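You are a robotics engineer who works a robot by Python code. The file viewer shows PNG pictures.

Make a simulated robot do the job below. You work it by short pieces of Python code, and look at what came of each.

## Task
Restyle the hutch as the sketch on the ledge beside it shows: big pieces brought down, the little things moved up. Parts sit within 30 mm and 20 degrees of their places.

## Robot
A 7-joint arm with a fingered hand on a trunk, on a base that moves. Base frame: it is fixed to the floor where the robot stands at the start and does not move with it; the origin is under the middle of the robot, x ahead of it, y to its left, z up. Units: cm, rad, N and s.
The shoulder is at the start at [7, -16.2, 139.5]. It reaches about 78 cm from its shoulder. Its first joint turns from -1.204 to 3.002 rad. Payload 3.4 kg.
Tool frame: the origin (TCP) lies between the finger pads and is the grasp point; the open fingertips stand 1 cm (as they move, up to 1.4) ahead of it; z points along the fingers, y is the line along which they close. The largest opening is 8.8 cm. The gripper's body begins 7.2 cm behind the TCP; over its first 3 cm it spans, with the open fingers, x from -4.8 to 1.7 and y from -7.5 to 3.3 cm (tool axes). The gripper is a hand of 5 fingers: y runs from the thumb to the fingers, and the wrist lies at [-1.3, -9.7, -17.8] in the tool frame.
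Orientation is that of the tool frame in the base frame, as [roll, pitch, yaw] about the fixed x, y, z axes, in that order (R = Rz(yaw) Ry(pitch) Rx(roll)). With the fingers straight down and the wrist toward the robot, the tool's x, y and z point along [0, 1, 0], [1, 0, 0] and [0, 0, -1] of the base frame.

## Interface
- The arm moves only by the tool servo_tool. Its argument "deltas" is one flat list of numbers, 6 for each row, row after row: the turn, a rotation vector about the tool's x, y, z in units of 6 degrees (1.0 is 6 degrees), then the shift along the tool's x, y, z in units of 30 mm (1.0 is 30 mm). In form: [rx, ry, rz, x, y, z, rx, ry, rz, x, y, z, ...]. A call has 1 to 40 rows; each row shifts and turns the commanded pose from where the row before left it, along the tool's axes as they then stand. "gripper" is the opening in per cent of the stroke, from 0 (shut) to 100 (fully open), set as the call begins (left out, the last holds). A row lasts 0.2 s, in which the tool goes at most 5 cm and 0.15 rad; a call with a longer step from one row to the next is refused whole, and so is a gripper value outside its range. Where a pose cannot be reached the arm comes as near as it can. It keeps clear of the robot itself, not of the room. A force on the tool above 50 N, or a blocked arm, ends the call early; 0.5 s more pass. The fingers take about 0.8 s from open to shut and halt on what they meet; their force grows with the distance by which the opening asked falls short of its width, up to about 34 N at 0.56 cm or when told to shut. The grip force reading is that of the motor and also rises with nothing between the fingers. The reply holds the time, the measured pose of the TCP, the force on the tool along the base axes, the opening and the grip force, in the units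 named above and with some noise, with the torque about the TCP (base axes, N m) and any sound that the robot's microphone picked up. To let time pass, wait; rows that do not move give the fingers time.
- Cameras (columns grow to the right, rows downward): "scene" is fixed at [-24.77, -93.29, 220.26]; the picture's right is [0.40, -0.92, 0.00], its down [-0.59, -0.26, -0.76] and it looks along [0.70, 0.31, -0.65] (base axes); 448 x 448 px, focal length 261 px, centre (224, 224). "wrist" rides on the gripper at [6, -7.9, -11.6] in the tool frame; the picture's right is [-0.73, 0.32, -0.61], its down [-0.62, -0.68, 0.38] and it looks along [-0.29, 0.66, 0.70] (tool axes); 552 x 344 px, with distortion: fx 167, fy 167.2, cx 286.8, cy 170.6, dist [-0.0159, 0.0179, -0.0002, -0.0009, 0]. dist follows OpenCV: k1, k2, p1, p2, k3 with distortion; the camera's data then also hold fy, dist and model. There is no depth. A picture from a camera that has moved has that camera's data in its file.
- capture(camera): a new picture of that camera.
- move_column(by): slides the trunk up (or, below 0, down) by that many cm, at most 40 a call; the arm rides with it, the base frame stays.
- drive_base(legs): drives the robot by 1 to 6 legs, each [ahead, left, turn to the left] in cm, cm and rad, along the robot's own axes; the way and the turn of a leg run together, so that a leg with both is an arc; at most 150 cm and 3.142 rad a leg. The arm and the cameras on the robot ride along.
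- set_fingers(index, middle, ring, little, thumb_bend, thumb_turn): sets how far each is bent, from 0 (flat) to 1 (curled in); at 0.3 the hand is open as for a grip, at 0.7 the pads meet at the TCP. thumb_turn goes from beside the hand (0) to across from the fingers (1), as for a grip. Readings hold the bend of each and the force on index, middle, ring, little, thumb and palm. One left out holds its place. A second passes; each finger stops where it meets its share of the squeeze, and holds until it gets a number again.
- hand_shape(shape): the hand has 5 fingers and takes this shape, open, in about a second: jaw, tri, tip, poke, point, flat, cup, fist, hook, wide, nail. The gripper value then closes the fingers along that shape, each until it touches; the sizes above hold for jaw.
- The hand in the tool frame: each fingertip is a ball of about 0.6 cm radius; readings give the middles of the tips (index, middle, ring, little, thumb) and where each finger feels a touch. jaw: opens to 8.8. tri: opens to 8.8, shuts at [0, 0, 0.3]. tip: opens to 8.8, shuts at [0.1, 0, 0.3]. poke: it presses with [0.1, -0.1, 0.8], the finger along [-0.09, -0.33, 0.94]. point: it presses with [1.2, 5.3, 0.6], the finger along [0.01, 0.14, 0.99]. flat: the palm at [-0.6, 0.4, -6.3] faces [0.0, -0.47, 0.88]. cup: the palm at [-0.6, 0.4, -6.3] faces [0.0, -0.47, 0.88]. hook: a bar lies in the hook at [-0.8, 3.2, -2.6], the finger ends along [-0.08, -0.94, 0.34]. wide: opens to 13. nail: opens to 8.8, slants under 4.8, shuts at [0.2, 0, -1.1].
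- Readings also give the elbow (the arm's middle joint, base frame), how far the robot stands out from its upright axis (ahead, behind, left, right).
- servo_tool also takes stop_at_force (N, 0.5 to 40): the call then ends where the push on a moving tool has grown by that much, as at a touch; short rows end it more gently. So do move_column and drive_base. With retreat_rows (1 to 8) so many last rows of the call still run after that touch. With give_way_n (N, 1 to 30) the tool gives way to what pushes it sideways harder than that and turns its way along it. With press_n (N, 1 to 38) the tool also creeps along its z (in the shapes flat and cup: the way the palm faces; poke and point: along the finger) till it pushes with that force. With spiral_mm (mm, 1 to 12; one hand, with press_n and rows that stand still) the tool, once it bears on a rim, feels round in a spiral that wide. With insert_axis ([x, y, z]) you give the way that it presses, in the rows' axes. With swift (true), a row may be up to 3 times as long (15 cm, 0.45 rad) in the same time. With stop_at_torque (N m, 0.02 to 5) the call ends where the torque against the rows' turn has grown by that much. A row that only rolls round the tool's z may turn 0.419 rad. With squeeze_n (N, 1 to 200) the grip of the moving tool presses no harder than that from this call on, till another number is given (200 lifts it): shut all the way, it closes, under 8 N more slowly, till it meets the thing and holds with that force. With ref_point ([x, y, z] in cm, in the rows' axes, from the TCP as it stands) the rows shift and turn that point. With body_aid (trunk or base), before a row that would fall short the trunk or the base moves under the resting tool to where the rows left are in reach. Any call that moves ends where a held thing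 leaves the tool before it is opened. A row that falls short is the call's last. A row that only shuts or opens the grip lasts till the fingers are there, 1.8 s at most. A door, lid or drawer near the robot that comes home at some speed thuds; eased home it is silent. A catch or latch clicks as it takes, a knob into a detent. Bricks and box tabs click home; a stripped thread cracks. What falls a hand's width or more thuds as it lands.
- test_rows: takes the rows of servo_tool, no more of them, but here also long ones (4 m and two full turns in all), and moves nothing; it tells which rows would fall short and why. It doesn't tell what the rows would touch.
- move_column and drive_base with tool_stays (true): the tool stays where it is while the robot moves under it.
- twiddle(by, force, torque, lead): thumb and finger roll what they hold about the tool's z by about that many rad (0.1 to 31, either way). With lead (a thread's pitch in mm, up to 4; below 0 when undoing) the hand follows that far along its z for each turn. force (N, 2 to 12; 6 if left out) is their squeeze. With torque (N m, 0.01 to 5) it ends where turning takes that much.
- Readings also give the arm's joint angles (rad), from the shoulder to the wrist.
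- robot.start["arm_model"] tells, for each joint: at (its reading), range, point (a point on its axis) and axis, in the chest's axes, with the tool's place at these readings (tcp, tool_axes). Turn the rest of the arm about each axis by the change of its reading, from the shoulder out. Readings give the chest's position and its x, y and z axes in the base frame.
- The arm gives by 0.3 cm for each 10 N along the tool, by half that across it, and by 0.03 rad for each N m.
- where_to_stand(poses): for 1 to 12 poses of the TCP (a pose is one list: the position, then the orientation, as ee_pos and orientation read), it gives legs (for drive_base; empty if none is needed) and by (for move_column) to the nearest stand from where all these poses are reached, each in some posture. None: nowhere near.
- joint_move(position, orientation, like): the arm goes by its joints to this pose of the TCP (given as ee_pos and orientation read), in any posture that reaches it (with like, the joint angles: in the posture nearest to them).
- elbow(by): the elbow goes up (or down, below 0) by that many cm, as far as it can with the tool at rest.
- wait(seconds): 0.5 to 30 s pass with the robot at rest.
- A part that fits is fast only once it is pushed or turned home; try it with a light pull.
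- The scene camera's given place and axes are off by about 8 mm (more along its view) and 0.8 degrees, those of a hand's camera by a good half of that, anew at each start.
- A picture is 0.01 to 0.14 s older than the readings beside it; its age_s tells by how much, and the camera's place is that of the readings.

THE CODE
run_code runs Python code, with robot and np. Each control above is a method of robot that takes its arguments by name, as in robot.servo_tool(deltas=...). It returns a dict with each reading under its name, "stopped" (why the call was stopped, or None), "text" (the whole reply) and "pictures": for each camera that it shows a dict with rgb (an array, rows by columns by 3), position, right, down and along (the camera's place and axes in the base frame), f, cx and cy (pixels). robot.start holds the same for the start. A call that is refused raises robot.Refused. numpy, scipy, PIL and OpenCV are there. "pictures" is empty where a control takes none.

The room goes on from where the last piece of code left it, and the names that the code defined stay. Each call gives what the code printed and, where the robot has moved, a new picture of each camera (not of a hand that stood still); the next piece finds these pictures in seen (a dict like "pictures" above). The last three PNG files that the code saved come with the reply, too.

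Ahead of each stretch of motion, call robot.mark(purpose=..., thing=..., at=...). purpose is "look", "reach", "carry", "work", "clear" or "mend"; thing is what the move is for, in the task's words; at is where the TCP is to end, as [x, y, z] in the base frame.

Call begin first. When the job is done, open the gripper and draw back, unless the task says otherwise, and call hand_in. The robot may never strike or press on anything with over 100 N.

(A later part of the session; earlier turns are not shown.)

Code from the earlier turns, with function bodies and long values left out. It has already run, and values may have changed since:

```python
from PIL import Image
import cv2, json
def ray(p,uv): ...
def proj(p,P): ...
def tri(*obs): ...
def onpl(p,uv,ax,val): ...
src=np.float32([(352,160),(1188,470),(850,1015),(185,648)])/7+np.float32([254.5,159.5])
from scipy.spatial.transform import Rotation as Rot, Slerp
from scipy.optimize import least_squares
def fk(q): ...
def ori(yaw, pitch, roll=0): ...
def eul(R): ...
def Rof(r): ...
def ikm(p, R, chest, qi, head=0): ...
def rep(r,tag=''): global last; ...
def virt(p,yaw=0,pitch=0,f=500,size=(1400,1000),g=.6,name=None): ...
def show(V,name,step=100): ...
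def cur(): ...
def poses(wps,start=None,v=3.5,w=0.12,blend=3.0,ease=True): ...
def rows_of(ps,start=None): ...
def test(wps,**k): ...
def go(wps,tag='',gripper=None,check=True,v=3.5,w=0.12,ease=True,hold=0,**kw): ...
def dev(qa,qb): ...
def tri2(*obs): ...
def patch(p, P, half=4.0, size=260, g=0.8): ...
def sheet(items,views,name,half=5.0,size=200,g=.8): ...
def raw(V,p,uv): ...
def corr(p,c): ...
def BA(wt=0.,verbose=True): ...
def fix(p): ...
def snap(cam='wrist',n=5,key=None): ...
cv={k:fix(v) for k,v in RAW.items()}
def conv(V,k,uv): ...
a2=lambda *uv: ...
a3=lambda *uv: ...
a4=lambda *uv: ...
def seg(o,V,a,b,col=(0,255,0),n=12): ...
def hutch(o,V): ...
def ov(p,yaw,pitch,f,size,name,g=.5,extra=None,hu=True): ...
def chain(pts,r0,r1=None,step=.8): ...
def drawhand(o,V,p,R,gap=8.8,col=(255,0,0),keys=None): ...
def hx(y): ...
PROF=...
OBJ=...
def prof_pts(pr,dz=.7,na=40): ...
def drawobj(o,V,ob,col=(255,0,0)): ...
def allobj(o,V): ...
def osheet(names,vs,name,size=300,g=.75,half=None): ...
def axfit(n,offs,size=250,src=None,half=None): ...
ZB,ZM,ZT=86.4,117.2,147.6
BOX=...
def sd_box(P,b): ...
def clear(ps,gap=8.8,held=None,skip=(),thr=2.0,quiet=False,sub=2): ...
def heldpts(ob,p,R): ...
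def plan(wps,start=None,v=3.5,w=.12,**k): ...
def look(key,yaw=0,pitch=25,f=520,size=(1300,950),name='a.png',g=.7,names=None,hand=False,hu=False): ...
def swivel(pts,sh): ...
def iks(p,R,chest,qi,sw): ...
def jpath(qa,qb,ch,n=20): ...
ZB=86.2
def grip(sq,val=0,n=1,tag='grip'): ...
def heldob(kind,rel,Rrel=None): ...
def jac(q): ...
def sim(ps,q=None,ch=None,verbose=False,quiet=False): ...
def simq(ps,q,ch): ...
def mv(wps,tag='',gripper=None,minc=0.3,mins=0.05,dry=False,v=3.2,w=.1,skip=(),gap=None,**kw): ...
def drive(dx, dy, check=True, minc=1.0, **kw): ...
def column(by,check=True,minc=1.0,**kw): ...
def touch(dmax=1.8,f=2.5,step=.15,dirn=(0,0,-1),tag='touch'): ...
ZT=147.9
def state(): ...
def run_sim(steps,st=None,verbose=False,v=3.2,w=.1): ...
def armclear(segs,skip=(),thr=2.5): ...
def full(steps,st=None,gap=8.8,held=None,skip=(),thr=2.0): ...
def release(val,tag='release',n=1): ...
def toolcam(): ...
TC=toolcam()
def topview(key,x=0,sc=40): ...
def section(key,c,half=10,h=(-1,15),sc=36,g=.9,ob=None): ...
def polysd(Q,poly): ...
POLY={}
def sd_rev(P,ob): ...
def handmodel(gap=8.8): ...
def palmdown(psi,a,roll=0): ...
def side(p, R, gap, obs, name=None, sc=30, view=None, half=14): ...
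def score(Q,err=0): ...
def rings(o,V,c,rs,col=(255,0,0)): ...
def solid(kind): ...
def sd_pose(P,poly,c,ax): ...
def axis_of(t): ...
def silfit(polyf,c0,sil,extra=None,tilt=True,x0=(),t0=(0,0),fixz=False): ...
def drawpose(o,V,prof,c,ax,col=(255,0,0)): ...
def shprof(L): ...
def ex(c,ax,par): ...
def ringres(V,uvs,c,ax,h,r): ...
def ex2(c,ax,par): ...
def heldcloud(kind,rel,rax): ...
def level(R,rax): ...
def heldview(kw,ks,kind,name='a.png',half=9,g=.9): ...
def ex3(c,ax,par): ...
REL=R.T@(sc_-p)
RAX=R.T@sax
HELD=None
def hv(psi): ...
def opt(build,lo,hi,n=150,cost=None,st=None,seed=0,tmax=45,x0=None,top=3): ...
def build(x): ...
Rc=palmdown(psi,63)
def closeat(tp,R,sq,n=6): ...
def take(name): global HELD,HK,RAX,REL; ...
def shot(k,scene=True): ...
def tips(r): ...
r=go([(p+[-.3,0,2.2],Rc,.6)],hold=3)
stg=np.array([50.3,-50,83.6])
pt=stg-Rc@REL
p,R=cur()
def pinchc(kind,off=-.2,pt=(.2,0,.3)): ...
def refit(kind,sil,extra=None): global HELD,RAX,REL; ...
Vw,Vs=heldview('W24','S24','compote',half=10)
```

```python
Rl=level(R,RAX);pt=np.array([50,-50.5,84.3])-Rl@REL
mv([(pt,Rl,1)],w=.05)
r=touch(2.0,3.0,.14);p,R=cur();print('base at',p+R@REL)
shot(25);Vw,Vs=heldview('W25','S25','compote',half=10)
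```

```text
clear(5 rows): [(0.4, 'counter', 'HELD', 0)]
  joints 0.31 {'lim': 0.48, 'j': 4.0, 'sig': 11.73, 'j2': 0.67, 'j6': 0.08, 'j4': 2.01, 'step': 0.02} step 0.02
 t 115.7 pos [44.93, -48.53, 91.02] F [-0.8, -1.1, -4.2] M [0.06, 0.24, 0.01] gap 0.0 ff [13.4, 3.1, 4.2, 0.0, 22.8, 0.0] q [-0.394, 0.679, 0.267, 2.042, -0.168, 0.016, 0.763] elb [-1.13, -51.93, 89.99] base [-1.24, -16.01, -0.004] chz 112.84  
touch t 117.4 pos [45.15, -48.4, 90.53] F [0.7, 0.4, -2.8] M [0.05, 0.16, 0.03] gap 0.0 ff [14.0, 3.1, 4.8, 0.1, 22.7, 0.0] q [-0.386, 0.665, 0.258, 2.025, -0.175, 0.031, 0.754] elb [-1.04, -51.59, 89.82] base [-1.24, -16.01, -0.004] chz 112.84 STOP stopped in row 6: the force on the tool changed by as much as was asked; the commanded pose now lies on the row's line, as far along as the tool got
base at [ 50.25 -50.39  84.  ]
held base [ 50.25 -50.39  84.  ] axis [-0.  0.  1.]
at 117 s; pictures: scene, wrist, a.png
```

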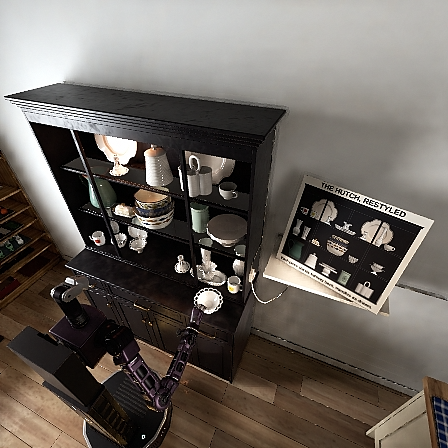

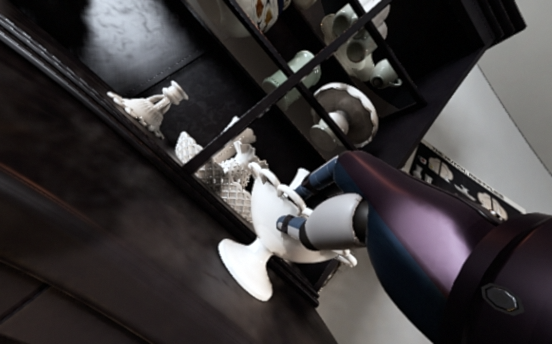

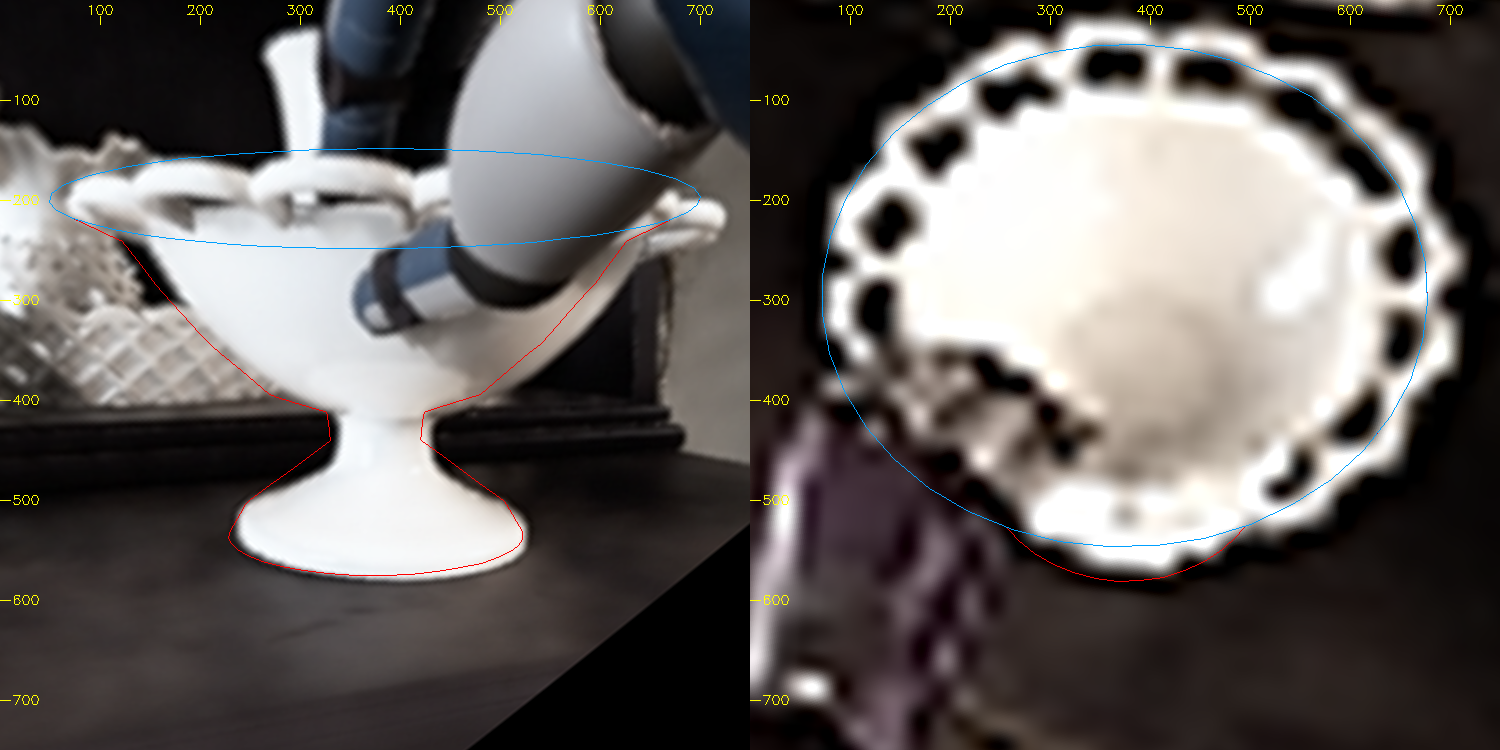

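```python
robot.mark(purpose='clear',thing='compote',at=(cur()[0]+[-7,0,4]).tolist())
release(40);HELD=None
OBJ['compote']=('compote',50.2,-50.6,83.9);BOX['counter']=(41,92,-70,55,0,83.9)
shot(26,False);V=look('W26',-5,0,520,(1300,900),'b.png',g=.9,names=['compote'])
V24=virt(cv['W24'],-30,-10,420,(1500,1100))
S=cv['S']
print('TL',tri((S,src[0]),(V24,(818,252))),'TR',tri((S,src[1]),(V24,(1020,290))))
obj=np.array([[0,0,0],[1.,0,0],[1,.78,0],[0,.78,0]])
def f(x):
    P=x[:3]+(obj*[x[6],x[6]*x[7],1])@Rot.from_rotvec(x[3:6]).as_matrix().T
    return np.r_[(proj(S,P)-src).ravel(),(proj(V24,P[:2])-[(818,252),(1020,290)]).ravel()/4]
R0_=np.array([[0,-1,0],[-.3,0,-.95],[.95,0,-.3]]).T
s=least_squares(f,np.r_[85,-85,145,Rot.from_matrix(R0_).as_rotvec(),55,1]);x=s.x
SKP=x[:3]+(obj*[x[6],x[6]*x[7],1])@Rot.from_rotvec(x[3:6]).as_matrix().T;print(SKP,x[6:],s.fun)
print('ledge',onpl(S,(58/7+254.5,800/7+159.5),2,SKP[3,2]-4),onpl(S,(935/7+254.5,1075/7+159.5),2,SKP[3,2]-4))
```

```text
release t 118.8 pos [45.25, -48.48, 90.54] F [0.1, 0.0, -0.3] M [0.01, 0.02, -0.01] gap 3.56 ff [0.0, 0.1, 0.1, 0.0, 0.1, 0.0] q [-0.382, 0.668, 0.257, 2.021, -0.173, 0.031, 0.754] elb [-1.23, -51.56, 89.5] base [-1.24, -16.01, -0.004] chz 112.8  
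TL (array([ 82.19, -87.08, 158.83]), [1.57, 1.57]) TR (array([  68.91, -130.51,  159.1 ]), [0.6, 0.6])
[[  82.63  -86.42  159.25]
 [  69.06 -130.07  159.19]
 [  57.68 -126.48  124.57]
 [  71.25  -82.83  124.63]] [45.71  1.03] [ 1.6   0.69 -0.38  0.74  0.48  0.3   0.16  0.05 -2.86 -1.75 -1.23 -0.4 ]
ledge [ 57.6  -77.91 120.63] [  58.7  -132.3   120.63]
at 119 s; pictures: scene, wrist, b.png
```

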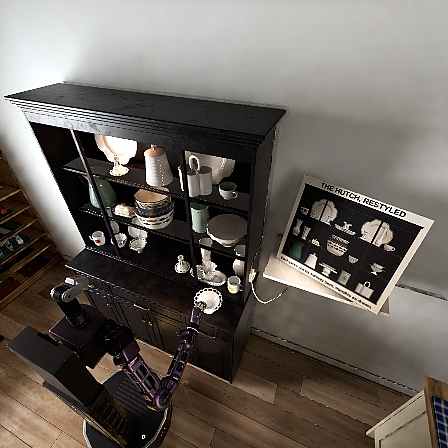

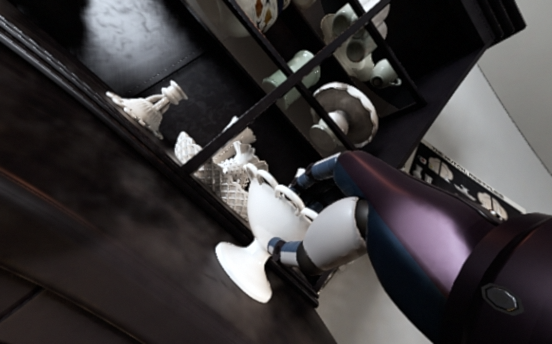

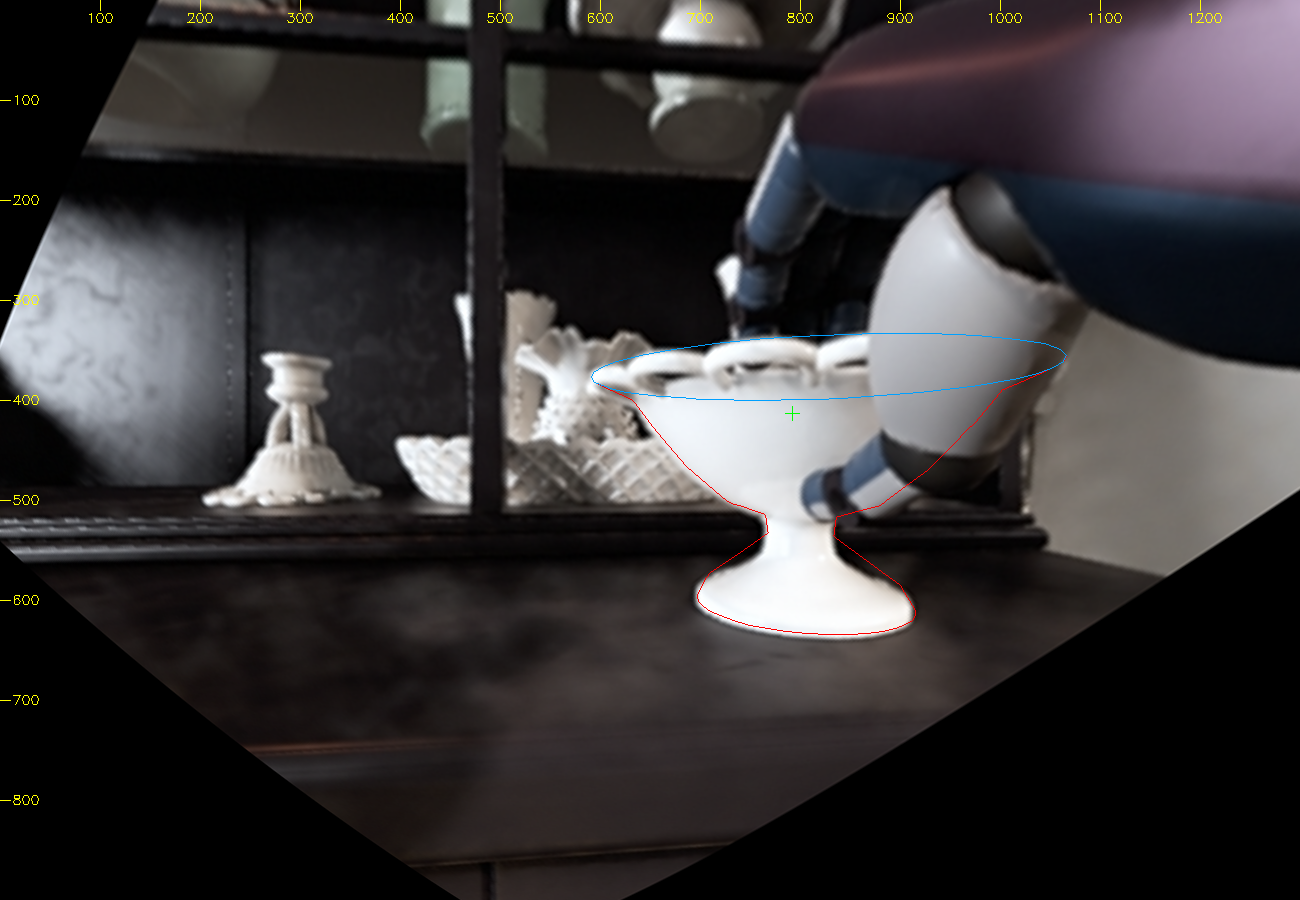

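```python
BOX['ledge']=(55,90,-135,-76,116,122);BOX['sketch']=(57,90,-135,-80,122,165)
p,R=cur();RL=ori(25,18);PL=np.array([37,-95,146.])-RL@TC['position'];print(PL)
sc0=np.array(OBJ['stand'][1:4]);Rs=ori(35,0)
def build(x):
    dz,by,bx,by2=x
    return [('arm',[(p+R[:,1]*.5-R[:,2]*6.5,R,1.5),(p+[-7,0,7],R)]),('base',(0,0,dz)),('base',(0,by,0)),('arm',[(PL,RL)]),('base',(bx,by2,0)),('arm',[(np.array([54,-55,123.]),Rs),(sc0+[-1,-.7,5.5],Rs)])]
x=opt(build,[20,-34,0,8],[32,-20,5,25],80,top=3)
s2=full(build(x),gap=3.5,skip=['stand'])
```

```text
[ 48.04 -97.21 136.22]
0.164 [ 30.3 -33.5   3.6  11. ] 0.16 {'lim': 0.16, 'j': 4.0, 'sig': 7.81, 'j2': 1.08, 'j6': 0.03, 'j4': 1.22, 'step': 0.16} [ 0.57  0.05 -0.04  1.22 -0.2  -0.22  1.83]
0.164 [ 20.3 -32.3   3.4  19. ] 0.16 {'lim': 0.16, 'j': 4.0, 'sig': 6.47, 'j2': 1.34, 'j6': 0.03, 'j4': 1.36, 'step': 0.16} [ 0.75  0.54 -0.44  1.36 -0.03 -0.43  2.29]
0.164 [ 27.4 -28.6   5.   24.7] 0.16 {'lim': 0.16, 'j': 4.0, 'sig': 5.13, 'j2': 1.28, 'j6': 0.03, 'j4': 1.11, 'step': 0.15} [ 0.65  0.63 -0.34  1.11  0.5  -0.08  1.77]
80 tries
 arm {'lim': 0.16, 'j': 4.0, 'sig': 11.63, 'j2': 0.71, 'j6': 0.03, 'j4': 2.02, 'step': 0.06} err 0 step 0.06 end [-0.75  0.71  0.59  2.35 -0.08 -0.07  0.85] sw 68
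 arm {'lim': 0.16, 'j': 4.0, 'sig': 7.81, 'j2': 1.08, 'j6': -0.07, 'j4': 1.91, 'step': 0.06} err 0 step 0.06 end [-0.27  1.08  0.65  1.91  0.82 -0.75  1.73] sw 57
 arm {'lim': 0.28, 'j': 4.0, 'sig': 7.86, 'j2': 1.08, 'j6': -0.22, 'j4': 1.22, 'step': 0.16} err 0 step 0.16 end [ 0.57  0.05 -0.04  1.22 -0.2  -0.22  1.83] sw 4
score 0.16 {'lim': 0.16, 'j': 4.0, 'sig': 7.81, 'j2': 1.08, 'j6': 0.03, 'j4': 1.22, 'step': 0.16}
clear(8 rows): [(0.7, 'o:compote', 'fing', 0.5)]
clear(12 rows): []
clear(13 rows): []
clear(18 rows): []
clear(5 rows): []
clear(19 rows): [(0.5, 'mid', 'palm', 18)]
forearm: []
at 119 s; pictures: none, as the robot has not moved
```

```python
mv([(p+R[:,1]*.5-R[:,2]*6.5,R,1.5),(p+[-6.5,0,7],R)])
robot.mark(purpose='look',thing='sketch',at=PL.tolist())
column(24);drive(0,-30)
mv([(PL,RL)],gripper=100,w=.12)
cv['WK']=snap(key='WK',n=16)
VK=virt(cv['WK'],-18,8,1100,(1600,1300),g=.9,name='a.png')
```

```text
clear(8 rows): [(0.7, 'o:compote', 'fing', 0.5)]
  joints 0.17 {'lim': 0.17, 'j': 4.0, 'sig': 11.62, 'j2': 0.72, 'j6': 0.03, 'j4': 2.02, 'step': 0.06} step 0.06
 t 120.9 pos [38.49, -48.32, 97.4] F [0.5, -0.1, 1.3] M [0.0, 0.01, 0.0] gap 3.56 ff [0.0, 0.1, 0.0, 0.0, 0.0, 0.0] q [-0.717, 0.724, 0.562, 2.34, -0.072, -0.075, 0.831] elb [-7.66, -53.47, 94.56] base [-1.24, -16.01, -0.004] chz 112.79  
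clear(14 rows): []
column t 124.4 pos [38.54, -48.51, 121.22] F [-0.1, 0.0, 0.0] M [-0.03, 0.02, -0.02] gap 3.56 ff [0.0, 0.0, 0.0, 0.0, 0.0, 0.0] q [-0.719, 0.726, 0.557, 2.34, -0.169, -0.075, 0.925] elb [-7.37, -53.28, 118.36] base [-1.24, -16.01, -0.004] chz 136.62  
clear(12 rows): []
drive t 126.6 pos [38.28, -79.82, 121.37] F [-0.4, -1.4, -0.4] M [0.02, -0.01, 0.05] gap 3.56 ff [0.0, 0.0, 0.1, 0.0, 0.0, 0.1] q [-0.719, 0.728, 0.555, 2.349, -0.171, -0.086, 0.925] elb [-7.75, -84.5, 118.57] base [-1.83, -47.1, -0.009] chz 136.74  
clear(16 rows): []
  joints 0.16 {'lim': 0.16, 'j': 4.0, 'sig': 6.68, 'j2': 1.31, 'j6': -0.09, 'j4': 1.82, 'step': 0.09} step 0.09
 t 130.2 pos [48.13, -96.88, 136.09] F [0.6, -0.4, 0.5] M [0.0, 0.01, 0.03] gap 8.83 ff [0.1, 0.0, 0.0, 0.0, 0.1, 0.1] q [-0.445, 1.311, 0.829, 1.822, 0.988, -0.716, 1.785] elb [3.93, -93.46, 130.44] base [-1.83, -47.1, -0.009] chz 136.74
at 130 s; pictures: scene, wrist, a.png
```

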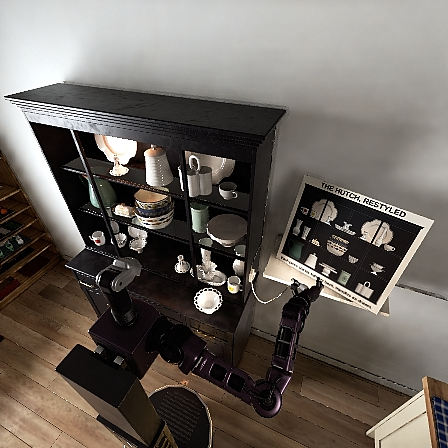

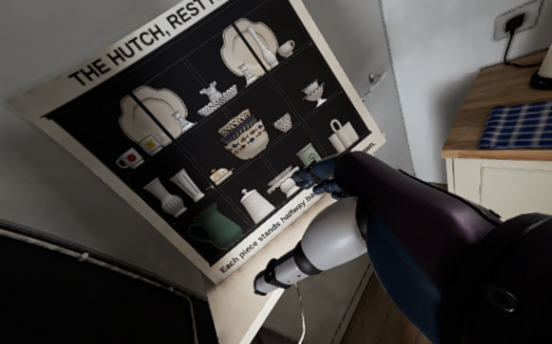

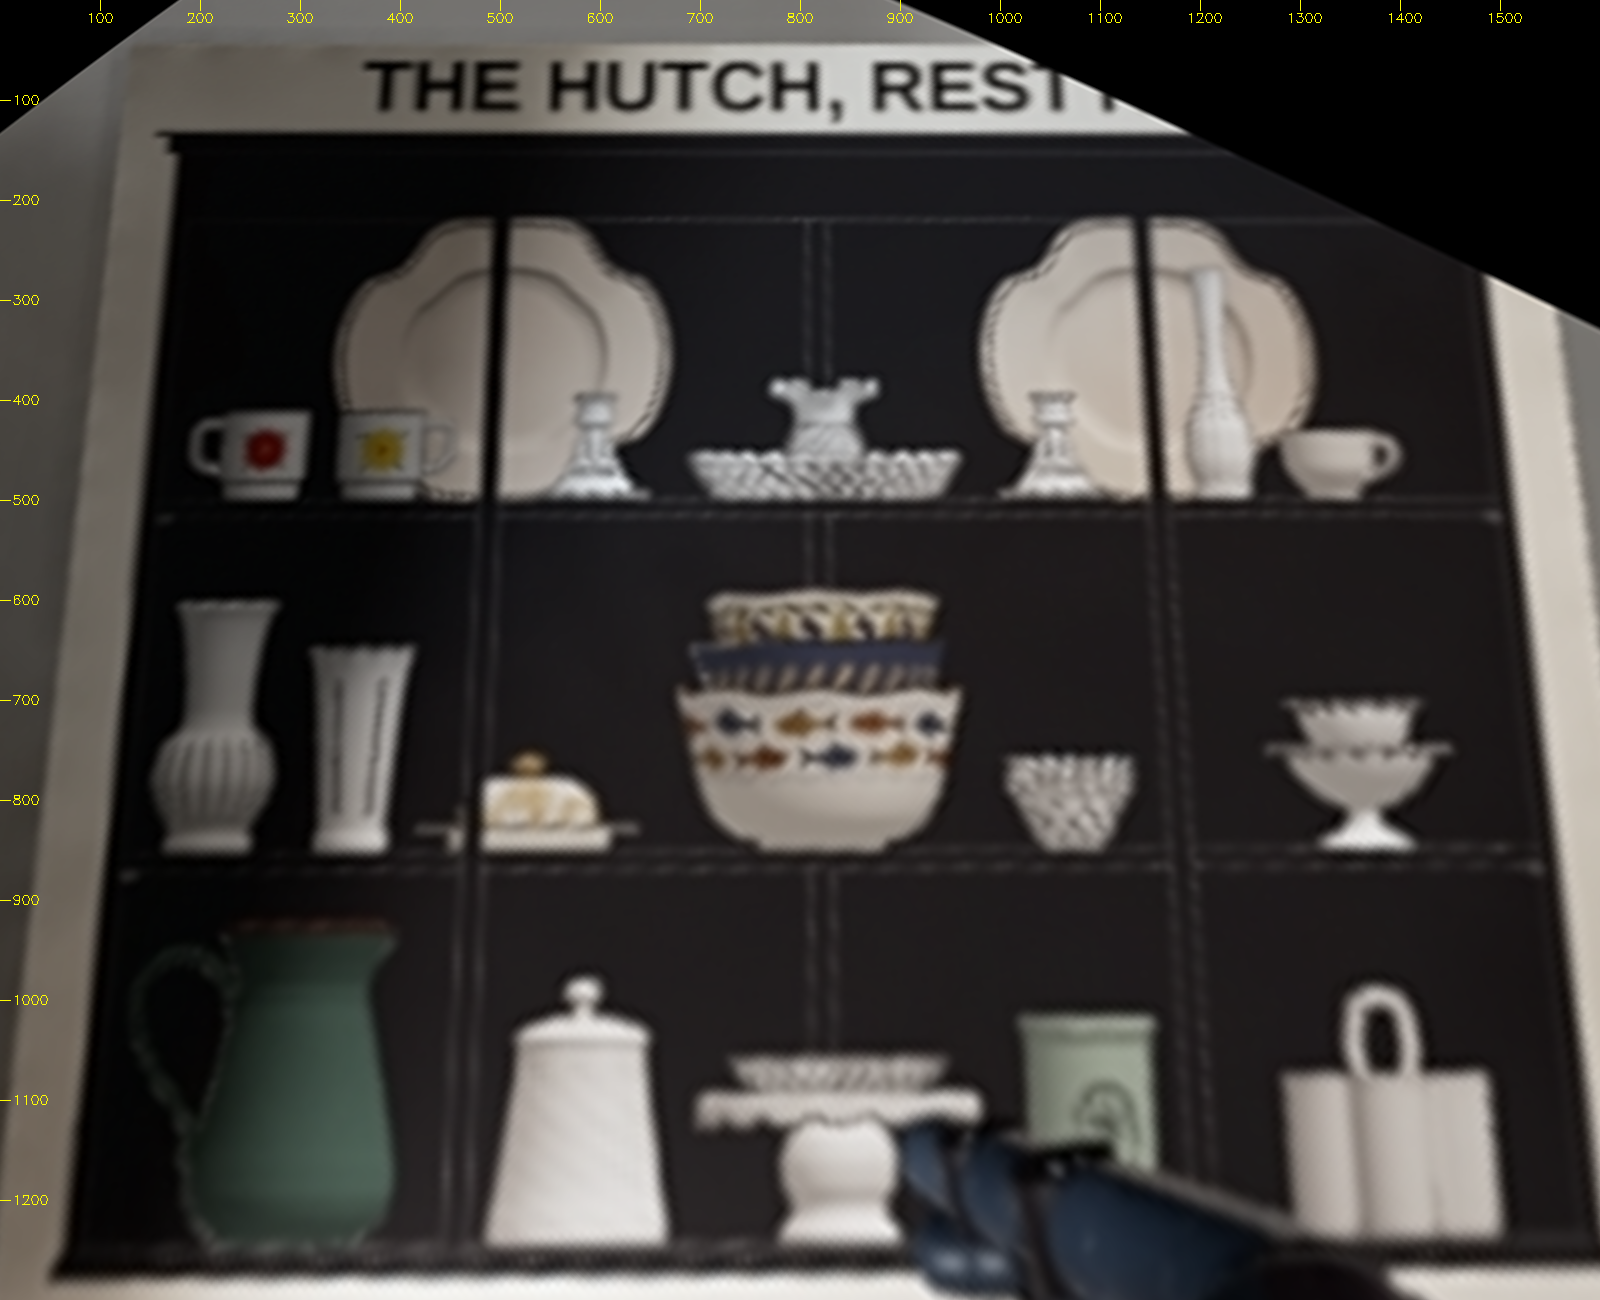

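```python
cv['WK2']=snap(key='WK2',n=30)
Vk=virt(cv['WK2'],-18,8,2200,(3200,2600),g=1.0)
def ce(im,lo=40,hi=200): return np.clip((im.astype(float)-lo)*255/(hi-lo),0,255).astype(np.uint8)
im=Vk['rgb'];im=cv2.addWeighted(im,2.2,cv2.GaussianBlur(im,(0,0),14),-1.2,0)
Image.fromarray(ce(im[1900:2560,1300:3100],20,220)).save('a.png')
Image.fromarray(ce(im[700:1060,320:2000],20,220)).save('b.png')
Image.fromarray(virt(cv['WK2'],-18,35,800,(1500,600),g=.8)['rgb']).save('c.png')
TG=dict(red=(43.5,ZT),yel=(33.1,ZT),c1=(14.0,ZT),dish=(-6.5,ZT),c2=(-26.6,ZT),bud=(-41.8,ZT),bulb=(45.3,ZM),flared=(33.4,ZM),bowl=(-27,ZM),compote=(-51.5,ZM),pitcher=(36.2,ZB),jar=(13.4,ZB),stand=(-7.2,ZB),crock=(-27.4,ZB),caddy=(-50.8,ZB))
TG={k:np.array([73.6+hx(y)-hx(-6),y,z]) for k,(y,z) in TG.items()}
```

```text
at 130 s; pictures: a.png, b.png, c.png
```

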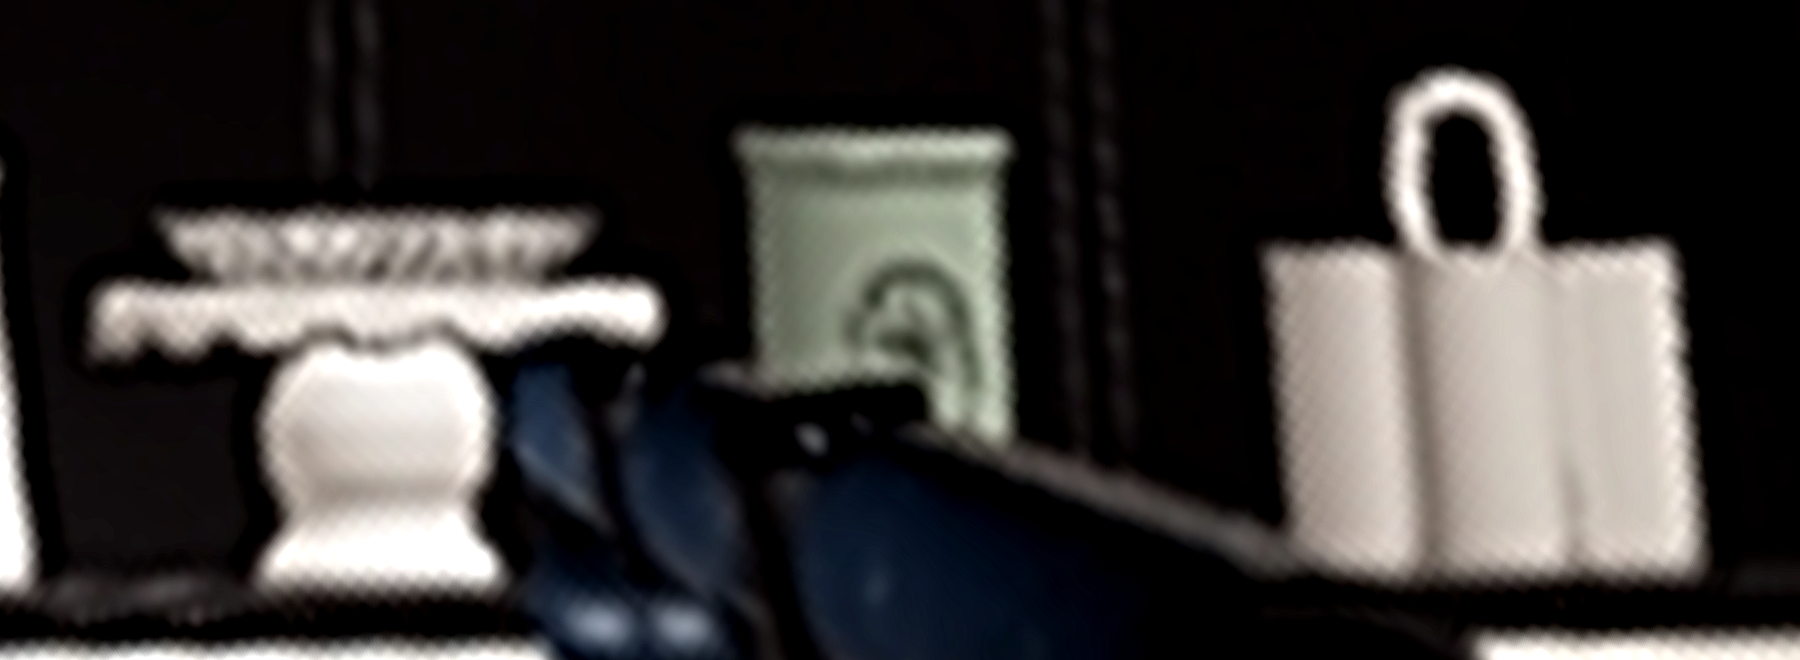

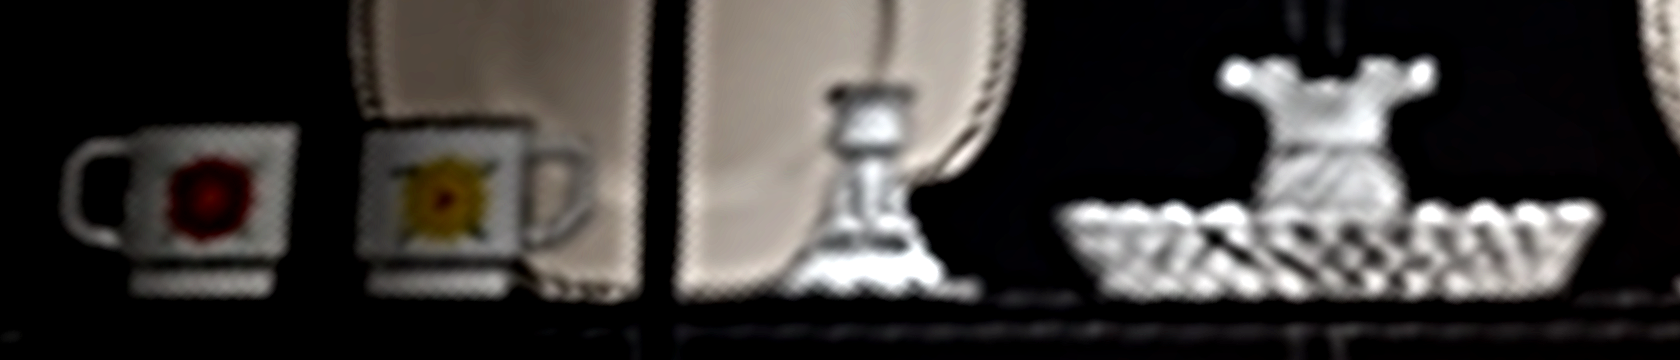

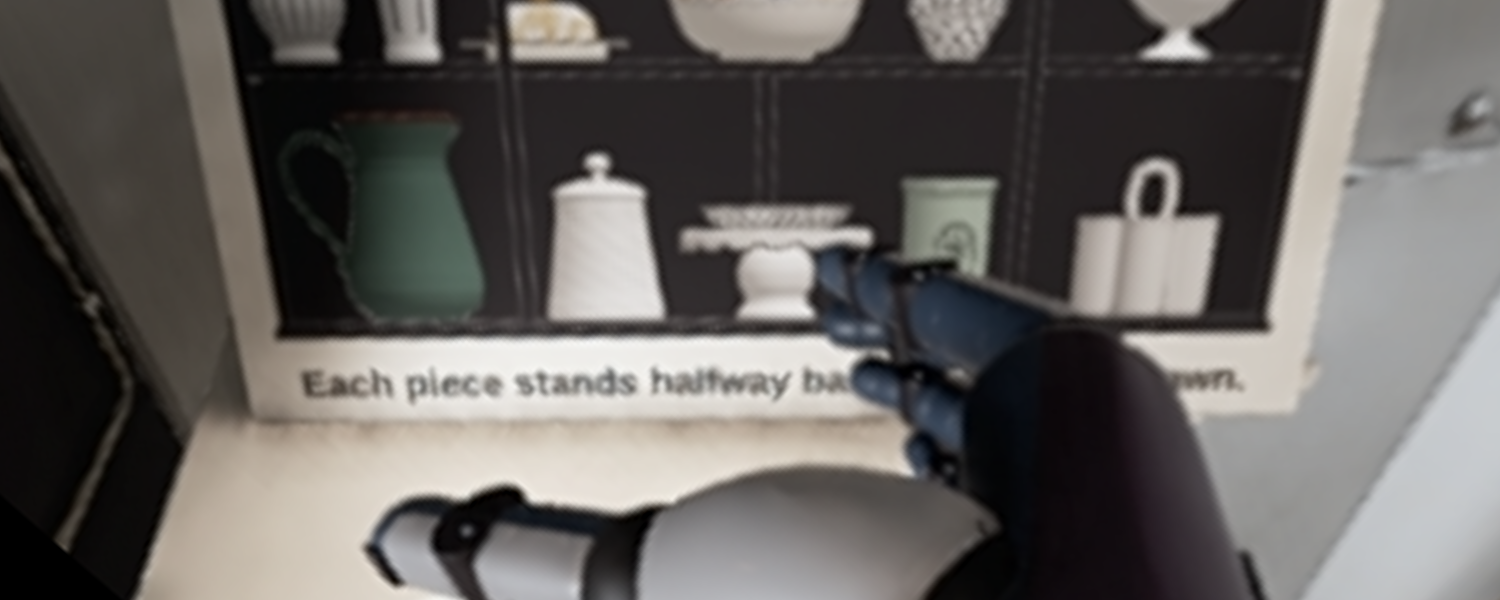

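```python
PROF['stand']=[(0,4.9),(.8,4.8),(3.1,3.6),(4.5,4.2),(6.2,4.6),(8,4.2),(9.2,3.2),(9.3,11.3),(11.8,11.3)]
POLY['stand']=[(0,0),(0,4.9),(.8,4.8),(3.1,3.6),(4.5,4.2),(6.2,4.6),(8,4.2),(9.3,3.2),(10.8,3),(10.8,10.7),(9.2,10.7),(9.2,11.3),(11.8,11.3),(11.8,0)]
def facost(st,m=2.5):
    w=99
    for ps,Q,chs in st['segs']:
        for q,c in list(zip(Q,chs))[::2]+[(Q[-1],chs[-1])]:
            pts=fk(q)[2]+c
            if pts[5][2]<104:
                P=np.linspace(pts[3],pts[5],6);w=min(w,(sd_box(P,BOX['counter'])-np.linspace(5.5,4.2,6)).min())
    return max(0,m-w)*.1
sc0=np.array(OBJ['stand'][1:4]);p,R=cur()
def build(x):
    bx,by,yaw,by2,dz,yaw2,bx2=x;Rs=ori(yaw,5);g=sc0+[0,0,5.4]-Rs[:,2]*.4-Rs[:,1]*.2;R2=ori(yaw2,5);t=TG['stand']+[0,0,5.4]-R2[:,2]*.4
    return [('base',(bx,by,0)),('arm',[(np.array([54,-58,124.5]),Rs),(g,Rs)]),('arm',[(g+[-2,1.4,1.6],Rs),(np.array([46.3-bx2,-51.5,124.5]),Rs)]),('base',(bx2,by2,0)),('base',(0,0,dz)),
      ('arm',[(np.array([48,-5,94.]),R2),(t+[0,0,1.5],R2)])]
x=opt(build,[-1,12,20,36,-28,15,-2],[6,28,45,52,-12,35,0],110,cost=lambda x,s:facost(s),top=4,tmax=60)
SHAPE='wide';s2=full(build(x),gap=12.8,skip=['stand'])
```

```text
0.155 [  2.7  23.6  36.7  40.9 -21.6  31.9  -1.7] 0.15 {'lim': 0.16, 'j': 4.0, 'sig': 5.74, 'j2': 1.31, 'j6': -0.19, 'j4': 1.04, 'step': 0.18} [ 0.66  0.3  -0.18  1.04 -0.13 -0.19  2.  ]
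0.155 [  3.   25.   37.3  42.4 -24.2  30.9  -1.7] 0.15 {'lim': 0.19, 'j': 4.0, 'sig': 4.84, 'j2': 1.31, 'j6': -0.22, 'j4': 1.09, 'step': 0.18} [ 0.67  0.38 -0.2   1.1   0.01 -0.26  1.93]
0.154 [  2.9  22.3  40.1  37.3 -22.   33.5  -2. ] 0.15 {'lim': 0.16, 'j': 4.0, 'sig': 4.96, 'j2': 1.31, 'j6': -0.23, 'j4': 1.09, 'step': 0.18} [ 0.65  0.2  -0.16  1.09 -0.21 -0.25  1.98]
0.154 [  3.3  23.7  38.   36.8 -21.8  32.2  -2. ] 0.15 {'lim': 0.15, 'j': 4.0, 'sig': 5.41, 'j2': 1.31, 'j6': -0.25, 'j4': 1.11, 'step': 0.17} [ 0.63  0.2  -0.13  1.11 -0.23 -0.25  1.98]
110 tries
 arm {'lim': 0.49, 'j': 4.0, 'sig': 5.74, 'j2': 1.31, 'j6': -0.27, 'j4': 1.12, 'step': 0.16} err 0 step 0.16 end [ 0.81  0.59 -0.46  1.12  0.38 -0.27  1.88] sw 44
 arm {'lim': 0.16, 'j': 4.0, 'sig': 5.74, 'j2': 0.77, 'j6': -0.27, 'j4': 1.12, 'step': 0.17} err 0 step 0.17 end [-0.28  0.76  0.28  2.36  0.21 -0.65  2.14] sw 52
 arm {'lim': 0.16, 'j': 4.0, 'sig': 7.66, 'j2': 0.76, 'j6': -0.19, 'j4': 1.04, 'step': 0.18} err 0 step 0.18 end [ 0.66  0.3  -0.18  1.04 -0.13 -0.19  2.  ] sw 22
score 0.15 {'lim': 0.16, 'j': 4.0, 'sig': 5.74, 'j2': 1.31, 'j6': -0.19, 'j4': 1.04, 'step': 0.18}
clear(9 rows): []
clear(15 rows): [(0.7, 'sideR', 'fing', 8), (1.2, 'mid', 'palm', 14)]
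clear(11 rows): [(1.7, 'mid', 'palm', 0)]
clear(15 rows): []
clear(9 rows): []
clear(14 rows): []
forearm: []
at 130 s; pictures: none, as the robot has not moved
```

```python
Rs=ori(35,5);g=sc0+[0,0,5.4]-Rs[:,2]*.4-Rs[:,1]*.2
robot.mark(purpose='reach',thing='cake stand',at=g.tolist())
drive(2.7,25);rep(robot.hand_shape(shape='wide'))
mv([(np.array([52,-56,124.5]),Rs),(np.array([59,-54.5,123.2]),Rs,2.2)])
shot(27);V=look('W27',0,12,520,(1400,1000),g=.7,hu=True)
Image.fromarray(np.hstack([section('W27',sc0,13,(-3,15),28,.7),section('W24',sc0,13,(-3,15),28,.7)])).save('b.png')
```

```text
clear(10 rows): []
drive t 132.5 pos [50.92, -70.41, 136.31] F [0.9, -0.9, -0.4] M [-0.01, 0.01, 0.02] gap 8.83 ff [0.1, 0.0, 0.0, 0.0, 0.0, 0.1] q [-0.445, 1.311, 0.827, 1.826, 0.981, -0.716, 1.789] elb [6.58, -67.03, 130.71] base [0.81, -20.64, -0.005] chz 136.75  
 t 133.4 pos [50.9, -70.53, 136.13] F [0.3, -0.4, 0.1] M [-0.02, -0.03, 0.02] gap 12.91 ff [0.0, 0.0, 0.0, 0.0, 0.1, 0.0] q [-0.445, 1.311, 0.827, 1.824, 0.983, -0.716, 1.787] elb [6.58, -67.03, 130.71] base [0.81, -20.63, -0.005] chz 136.66  
clear(11 rows): []
  joints 0.21 {'lim': 0.44, 'j': 4.0, 'sig': 6.58, 'j2': 1.31, 'j6': -0.48, 'j4': 1.82, 'step': 0.12} step 0.12
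 t 136.1 pos [59.0, -54.2, 123.16] F [0.1, -0.1, -0.5] M [0.01, -0.01, 0.0] gap 13.0 ff [0.0, 0.0, 0.1, 0.0, 0.1, 0.0] q [0.154, 0.806, 0.019, 1.862, 0.344, -0.492, 2.004] elb [14.11, -59.26, 115.98] base [0.81, -20.63, -0.005] chz 136.87
at 136 s; pictures: scene, wrist, a.png, b.png
```

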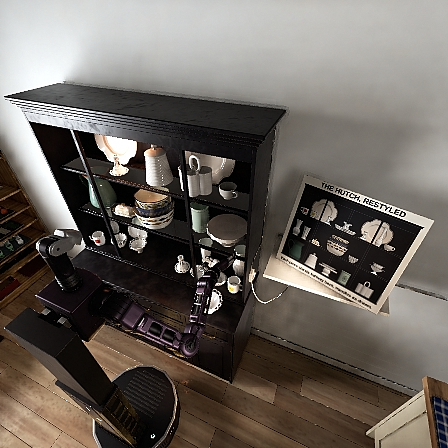

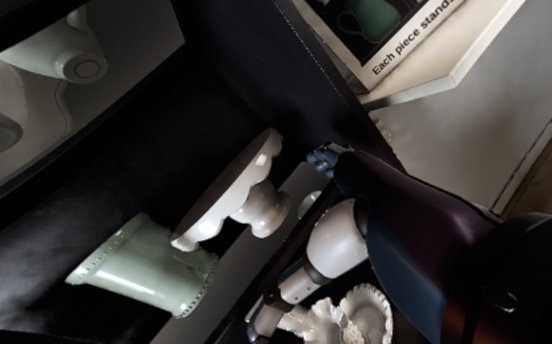

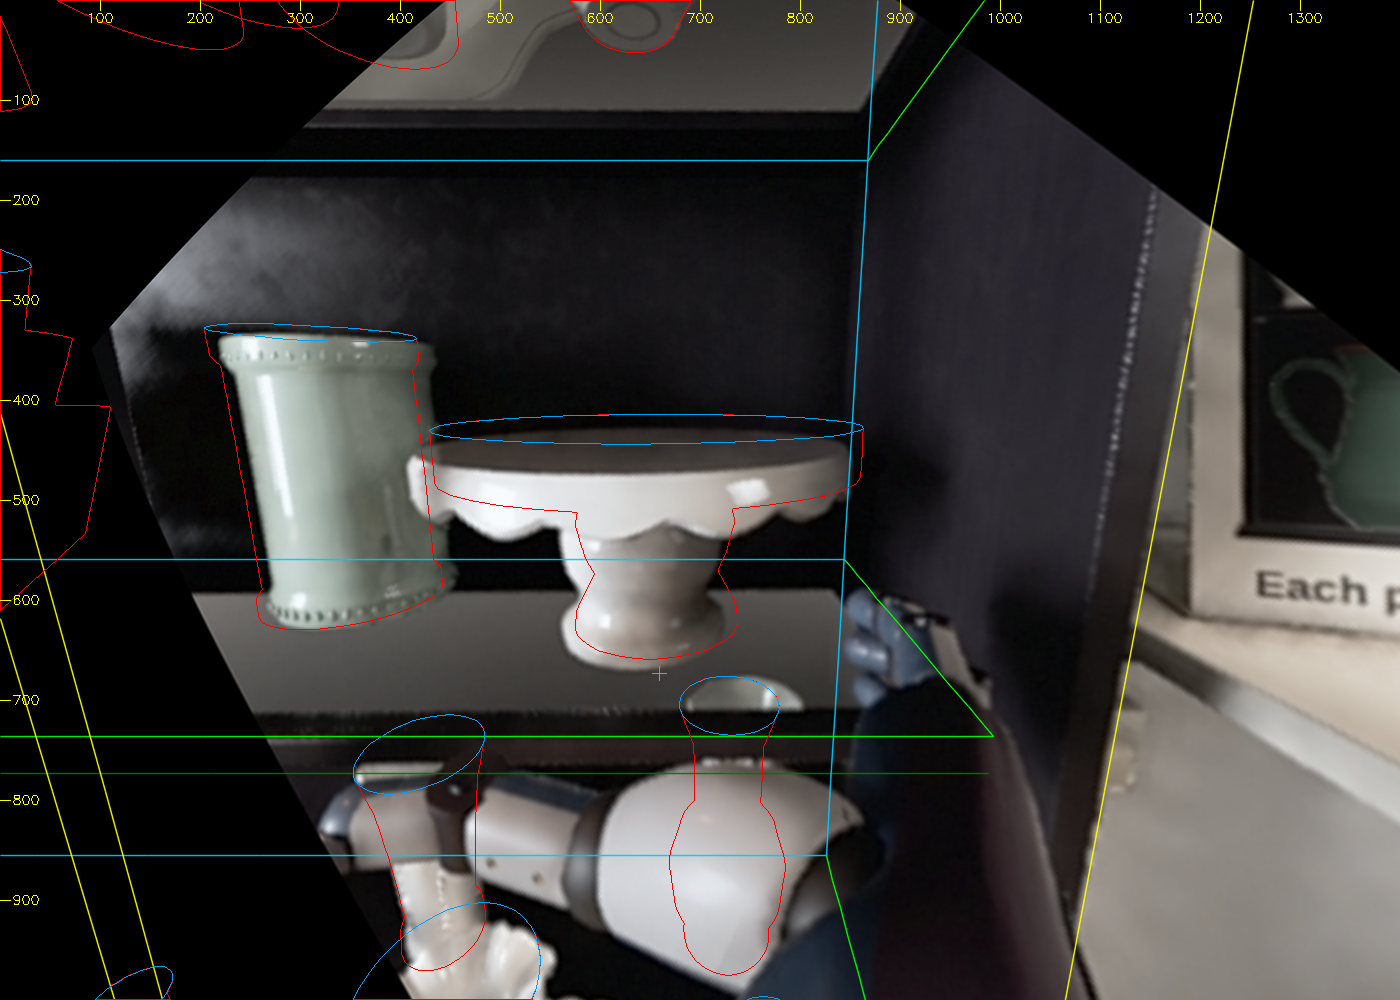

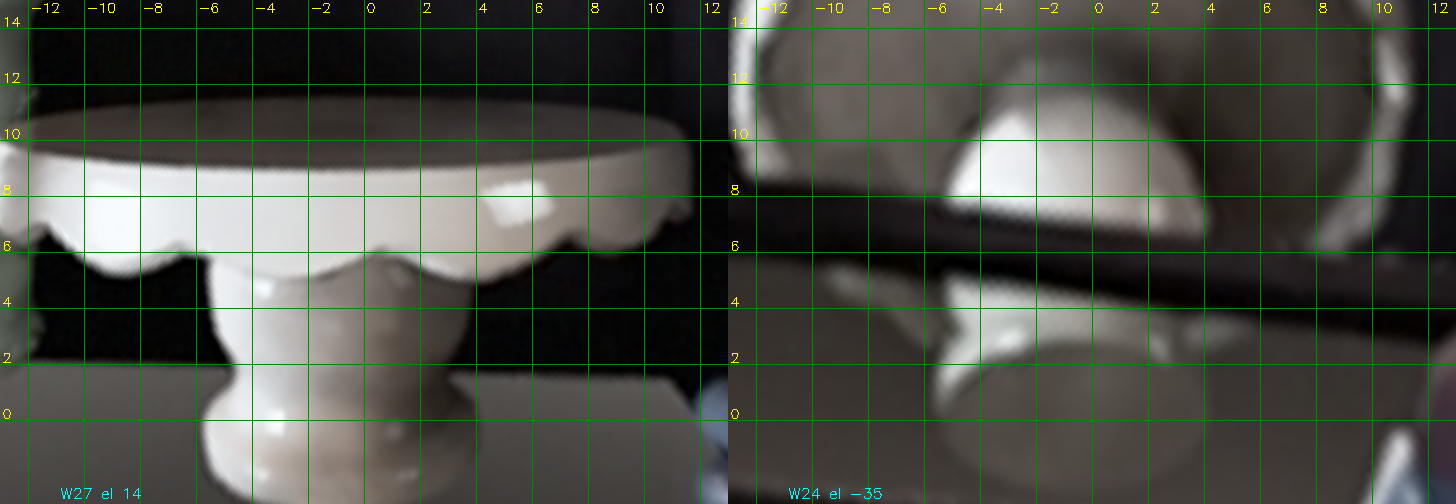

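```python
V27=virt(cv['W27'],0,12,520,(1400,1000))
Va=patch(cv['W27'],sc0+[0,0,5],14,900,.7);Vb=patch(cv['W24'],sc0+[0,0,5],14,900,.7)
show(Va,'a.png');show(Vb,'b.png')
```

```text
at 136 s; pictures: a.png, b.png
```

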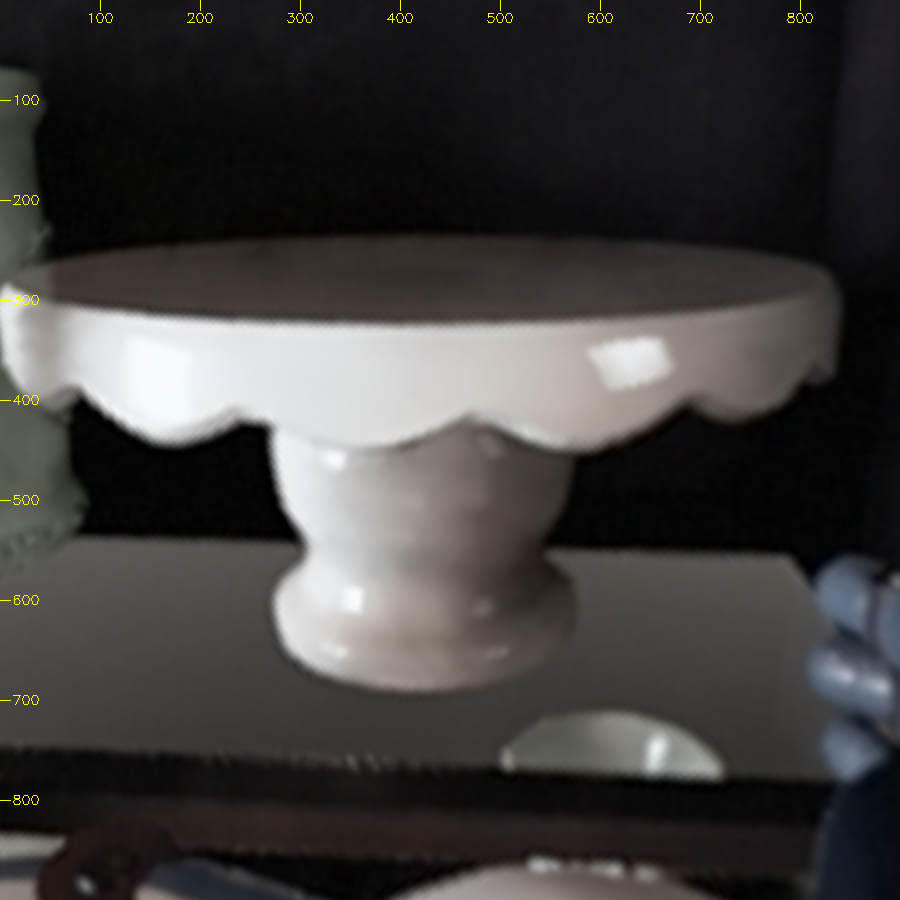

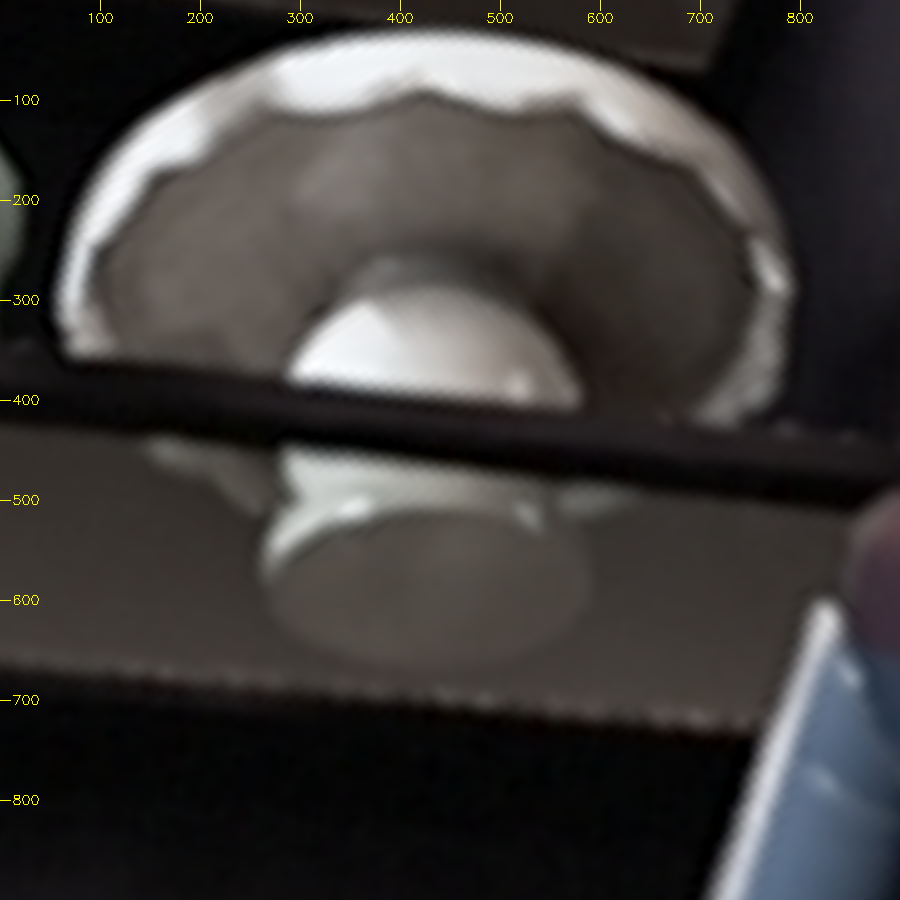

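```python
UP=np.array([0,0,1.])
def rr(V,pts,c,z,r):
    out=[]
    for uv in pts:
        o,d=ray(V,uv);a=np.linspace(0,2*np.pi,1500);P=np.c_[c[0]+r*np.cos(a),c[1]+r*np.sin(a),0*a+z];t=(P-o)@d;out.append(np.linalg.norm((P-o)-t[:,None]*d,axis=1).min())
    return out
def f(x):
    c=x[:2];zb,rb,zt,rt,zs=x[2:]
    return np.r_[rr(Va,[(420,690),(320,672),(530,668)],c,zb,rb),rr(Vb,[(430,507),(430,665),(272,590),(590,590),(330,528),(530,645)],c,zb,rb),
      rr(Va,[(430,235),(430,322),(200,317),(700,312),(250,240),(700,245),(835,285),(3,292)],c,zt,rt),rr(Vb,[(430,32),(200,100),(680,110)],c,zt,rt),
      rr(Va,[(170,445),(370,448),(570,452),(740,423)],c,zs,rt),rr(Vb,[(330,112),(490,108),(640,148),(180,170)],c,zs,rt-.3)]
s=least_squares(f,[75.3,-51.9,117,4.6,128,11.4,125.5],diff_step=1e-3,loss='soft_l1',f_scale=.2);print(s.x,s.fun.round(2))
SX=s.x
print('shelf front',onpl(Va,(400,812),2,SX[2]),onpl(Va,(400,850),0,65.8),'glass back',onpl(Va,(200,537),2,SX[2]),'side',onpl(V27,(1100,400),0,60.3),onpl(V27,(1155,200),0,60.3),onpl(V27,(1090,660),0,60.3),onpl(V27,(1135,620),0,60.3))
```

```text
[ 75.02 -52.   116.73   4.59 127.91  11.24 125.48] [0.02 0.07 0.02 0.03 0.06 0.02 0.07 0.08 0.12 0.07 0.12 0.1  0.07 0.05 0.1  0.01 0.11 0.07 0.25 0.16 0.1  0.14 0.05 0.02 0.06 0.03 0.05 0.01]
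shelf front [ 65.01 -52.5  116.73] [ 65.8  -52.36 115.09] glass back [ 81.24 -42.39 116.73] side [ 60.3  -66.2  130.59] [ 60.3  -66.79 135.54] [ 60.3  -67.13 122.85] [ 60.3  -68.27 124.16]
at 136 s; pictures: none, as the robot has not moved
```

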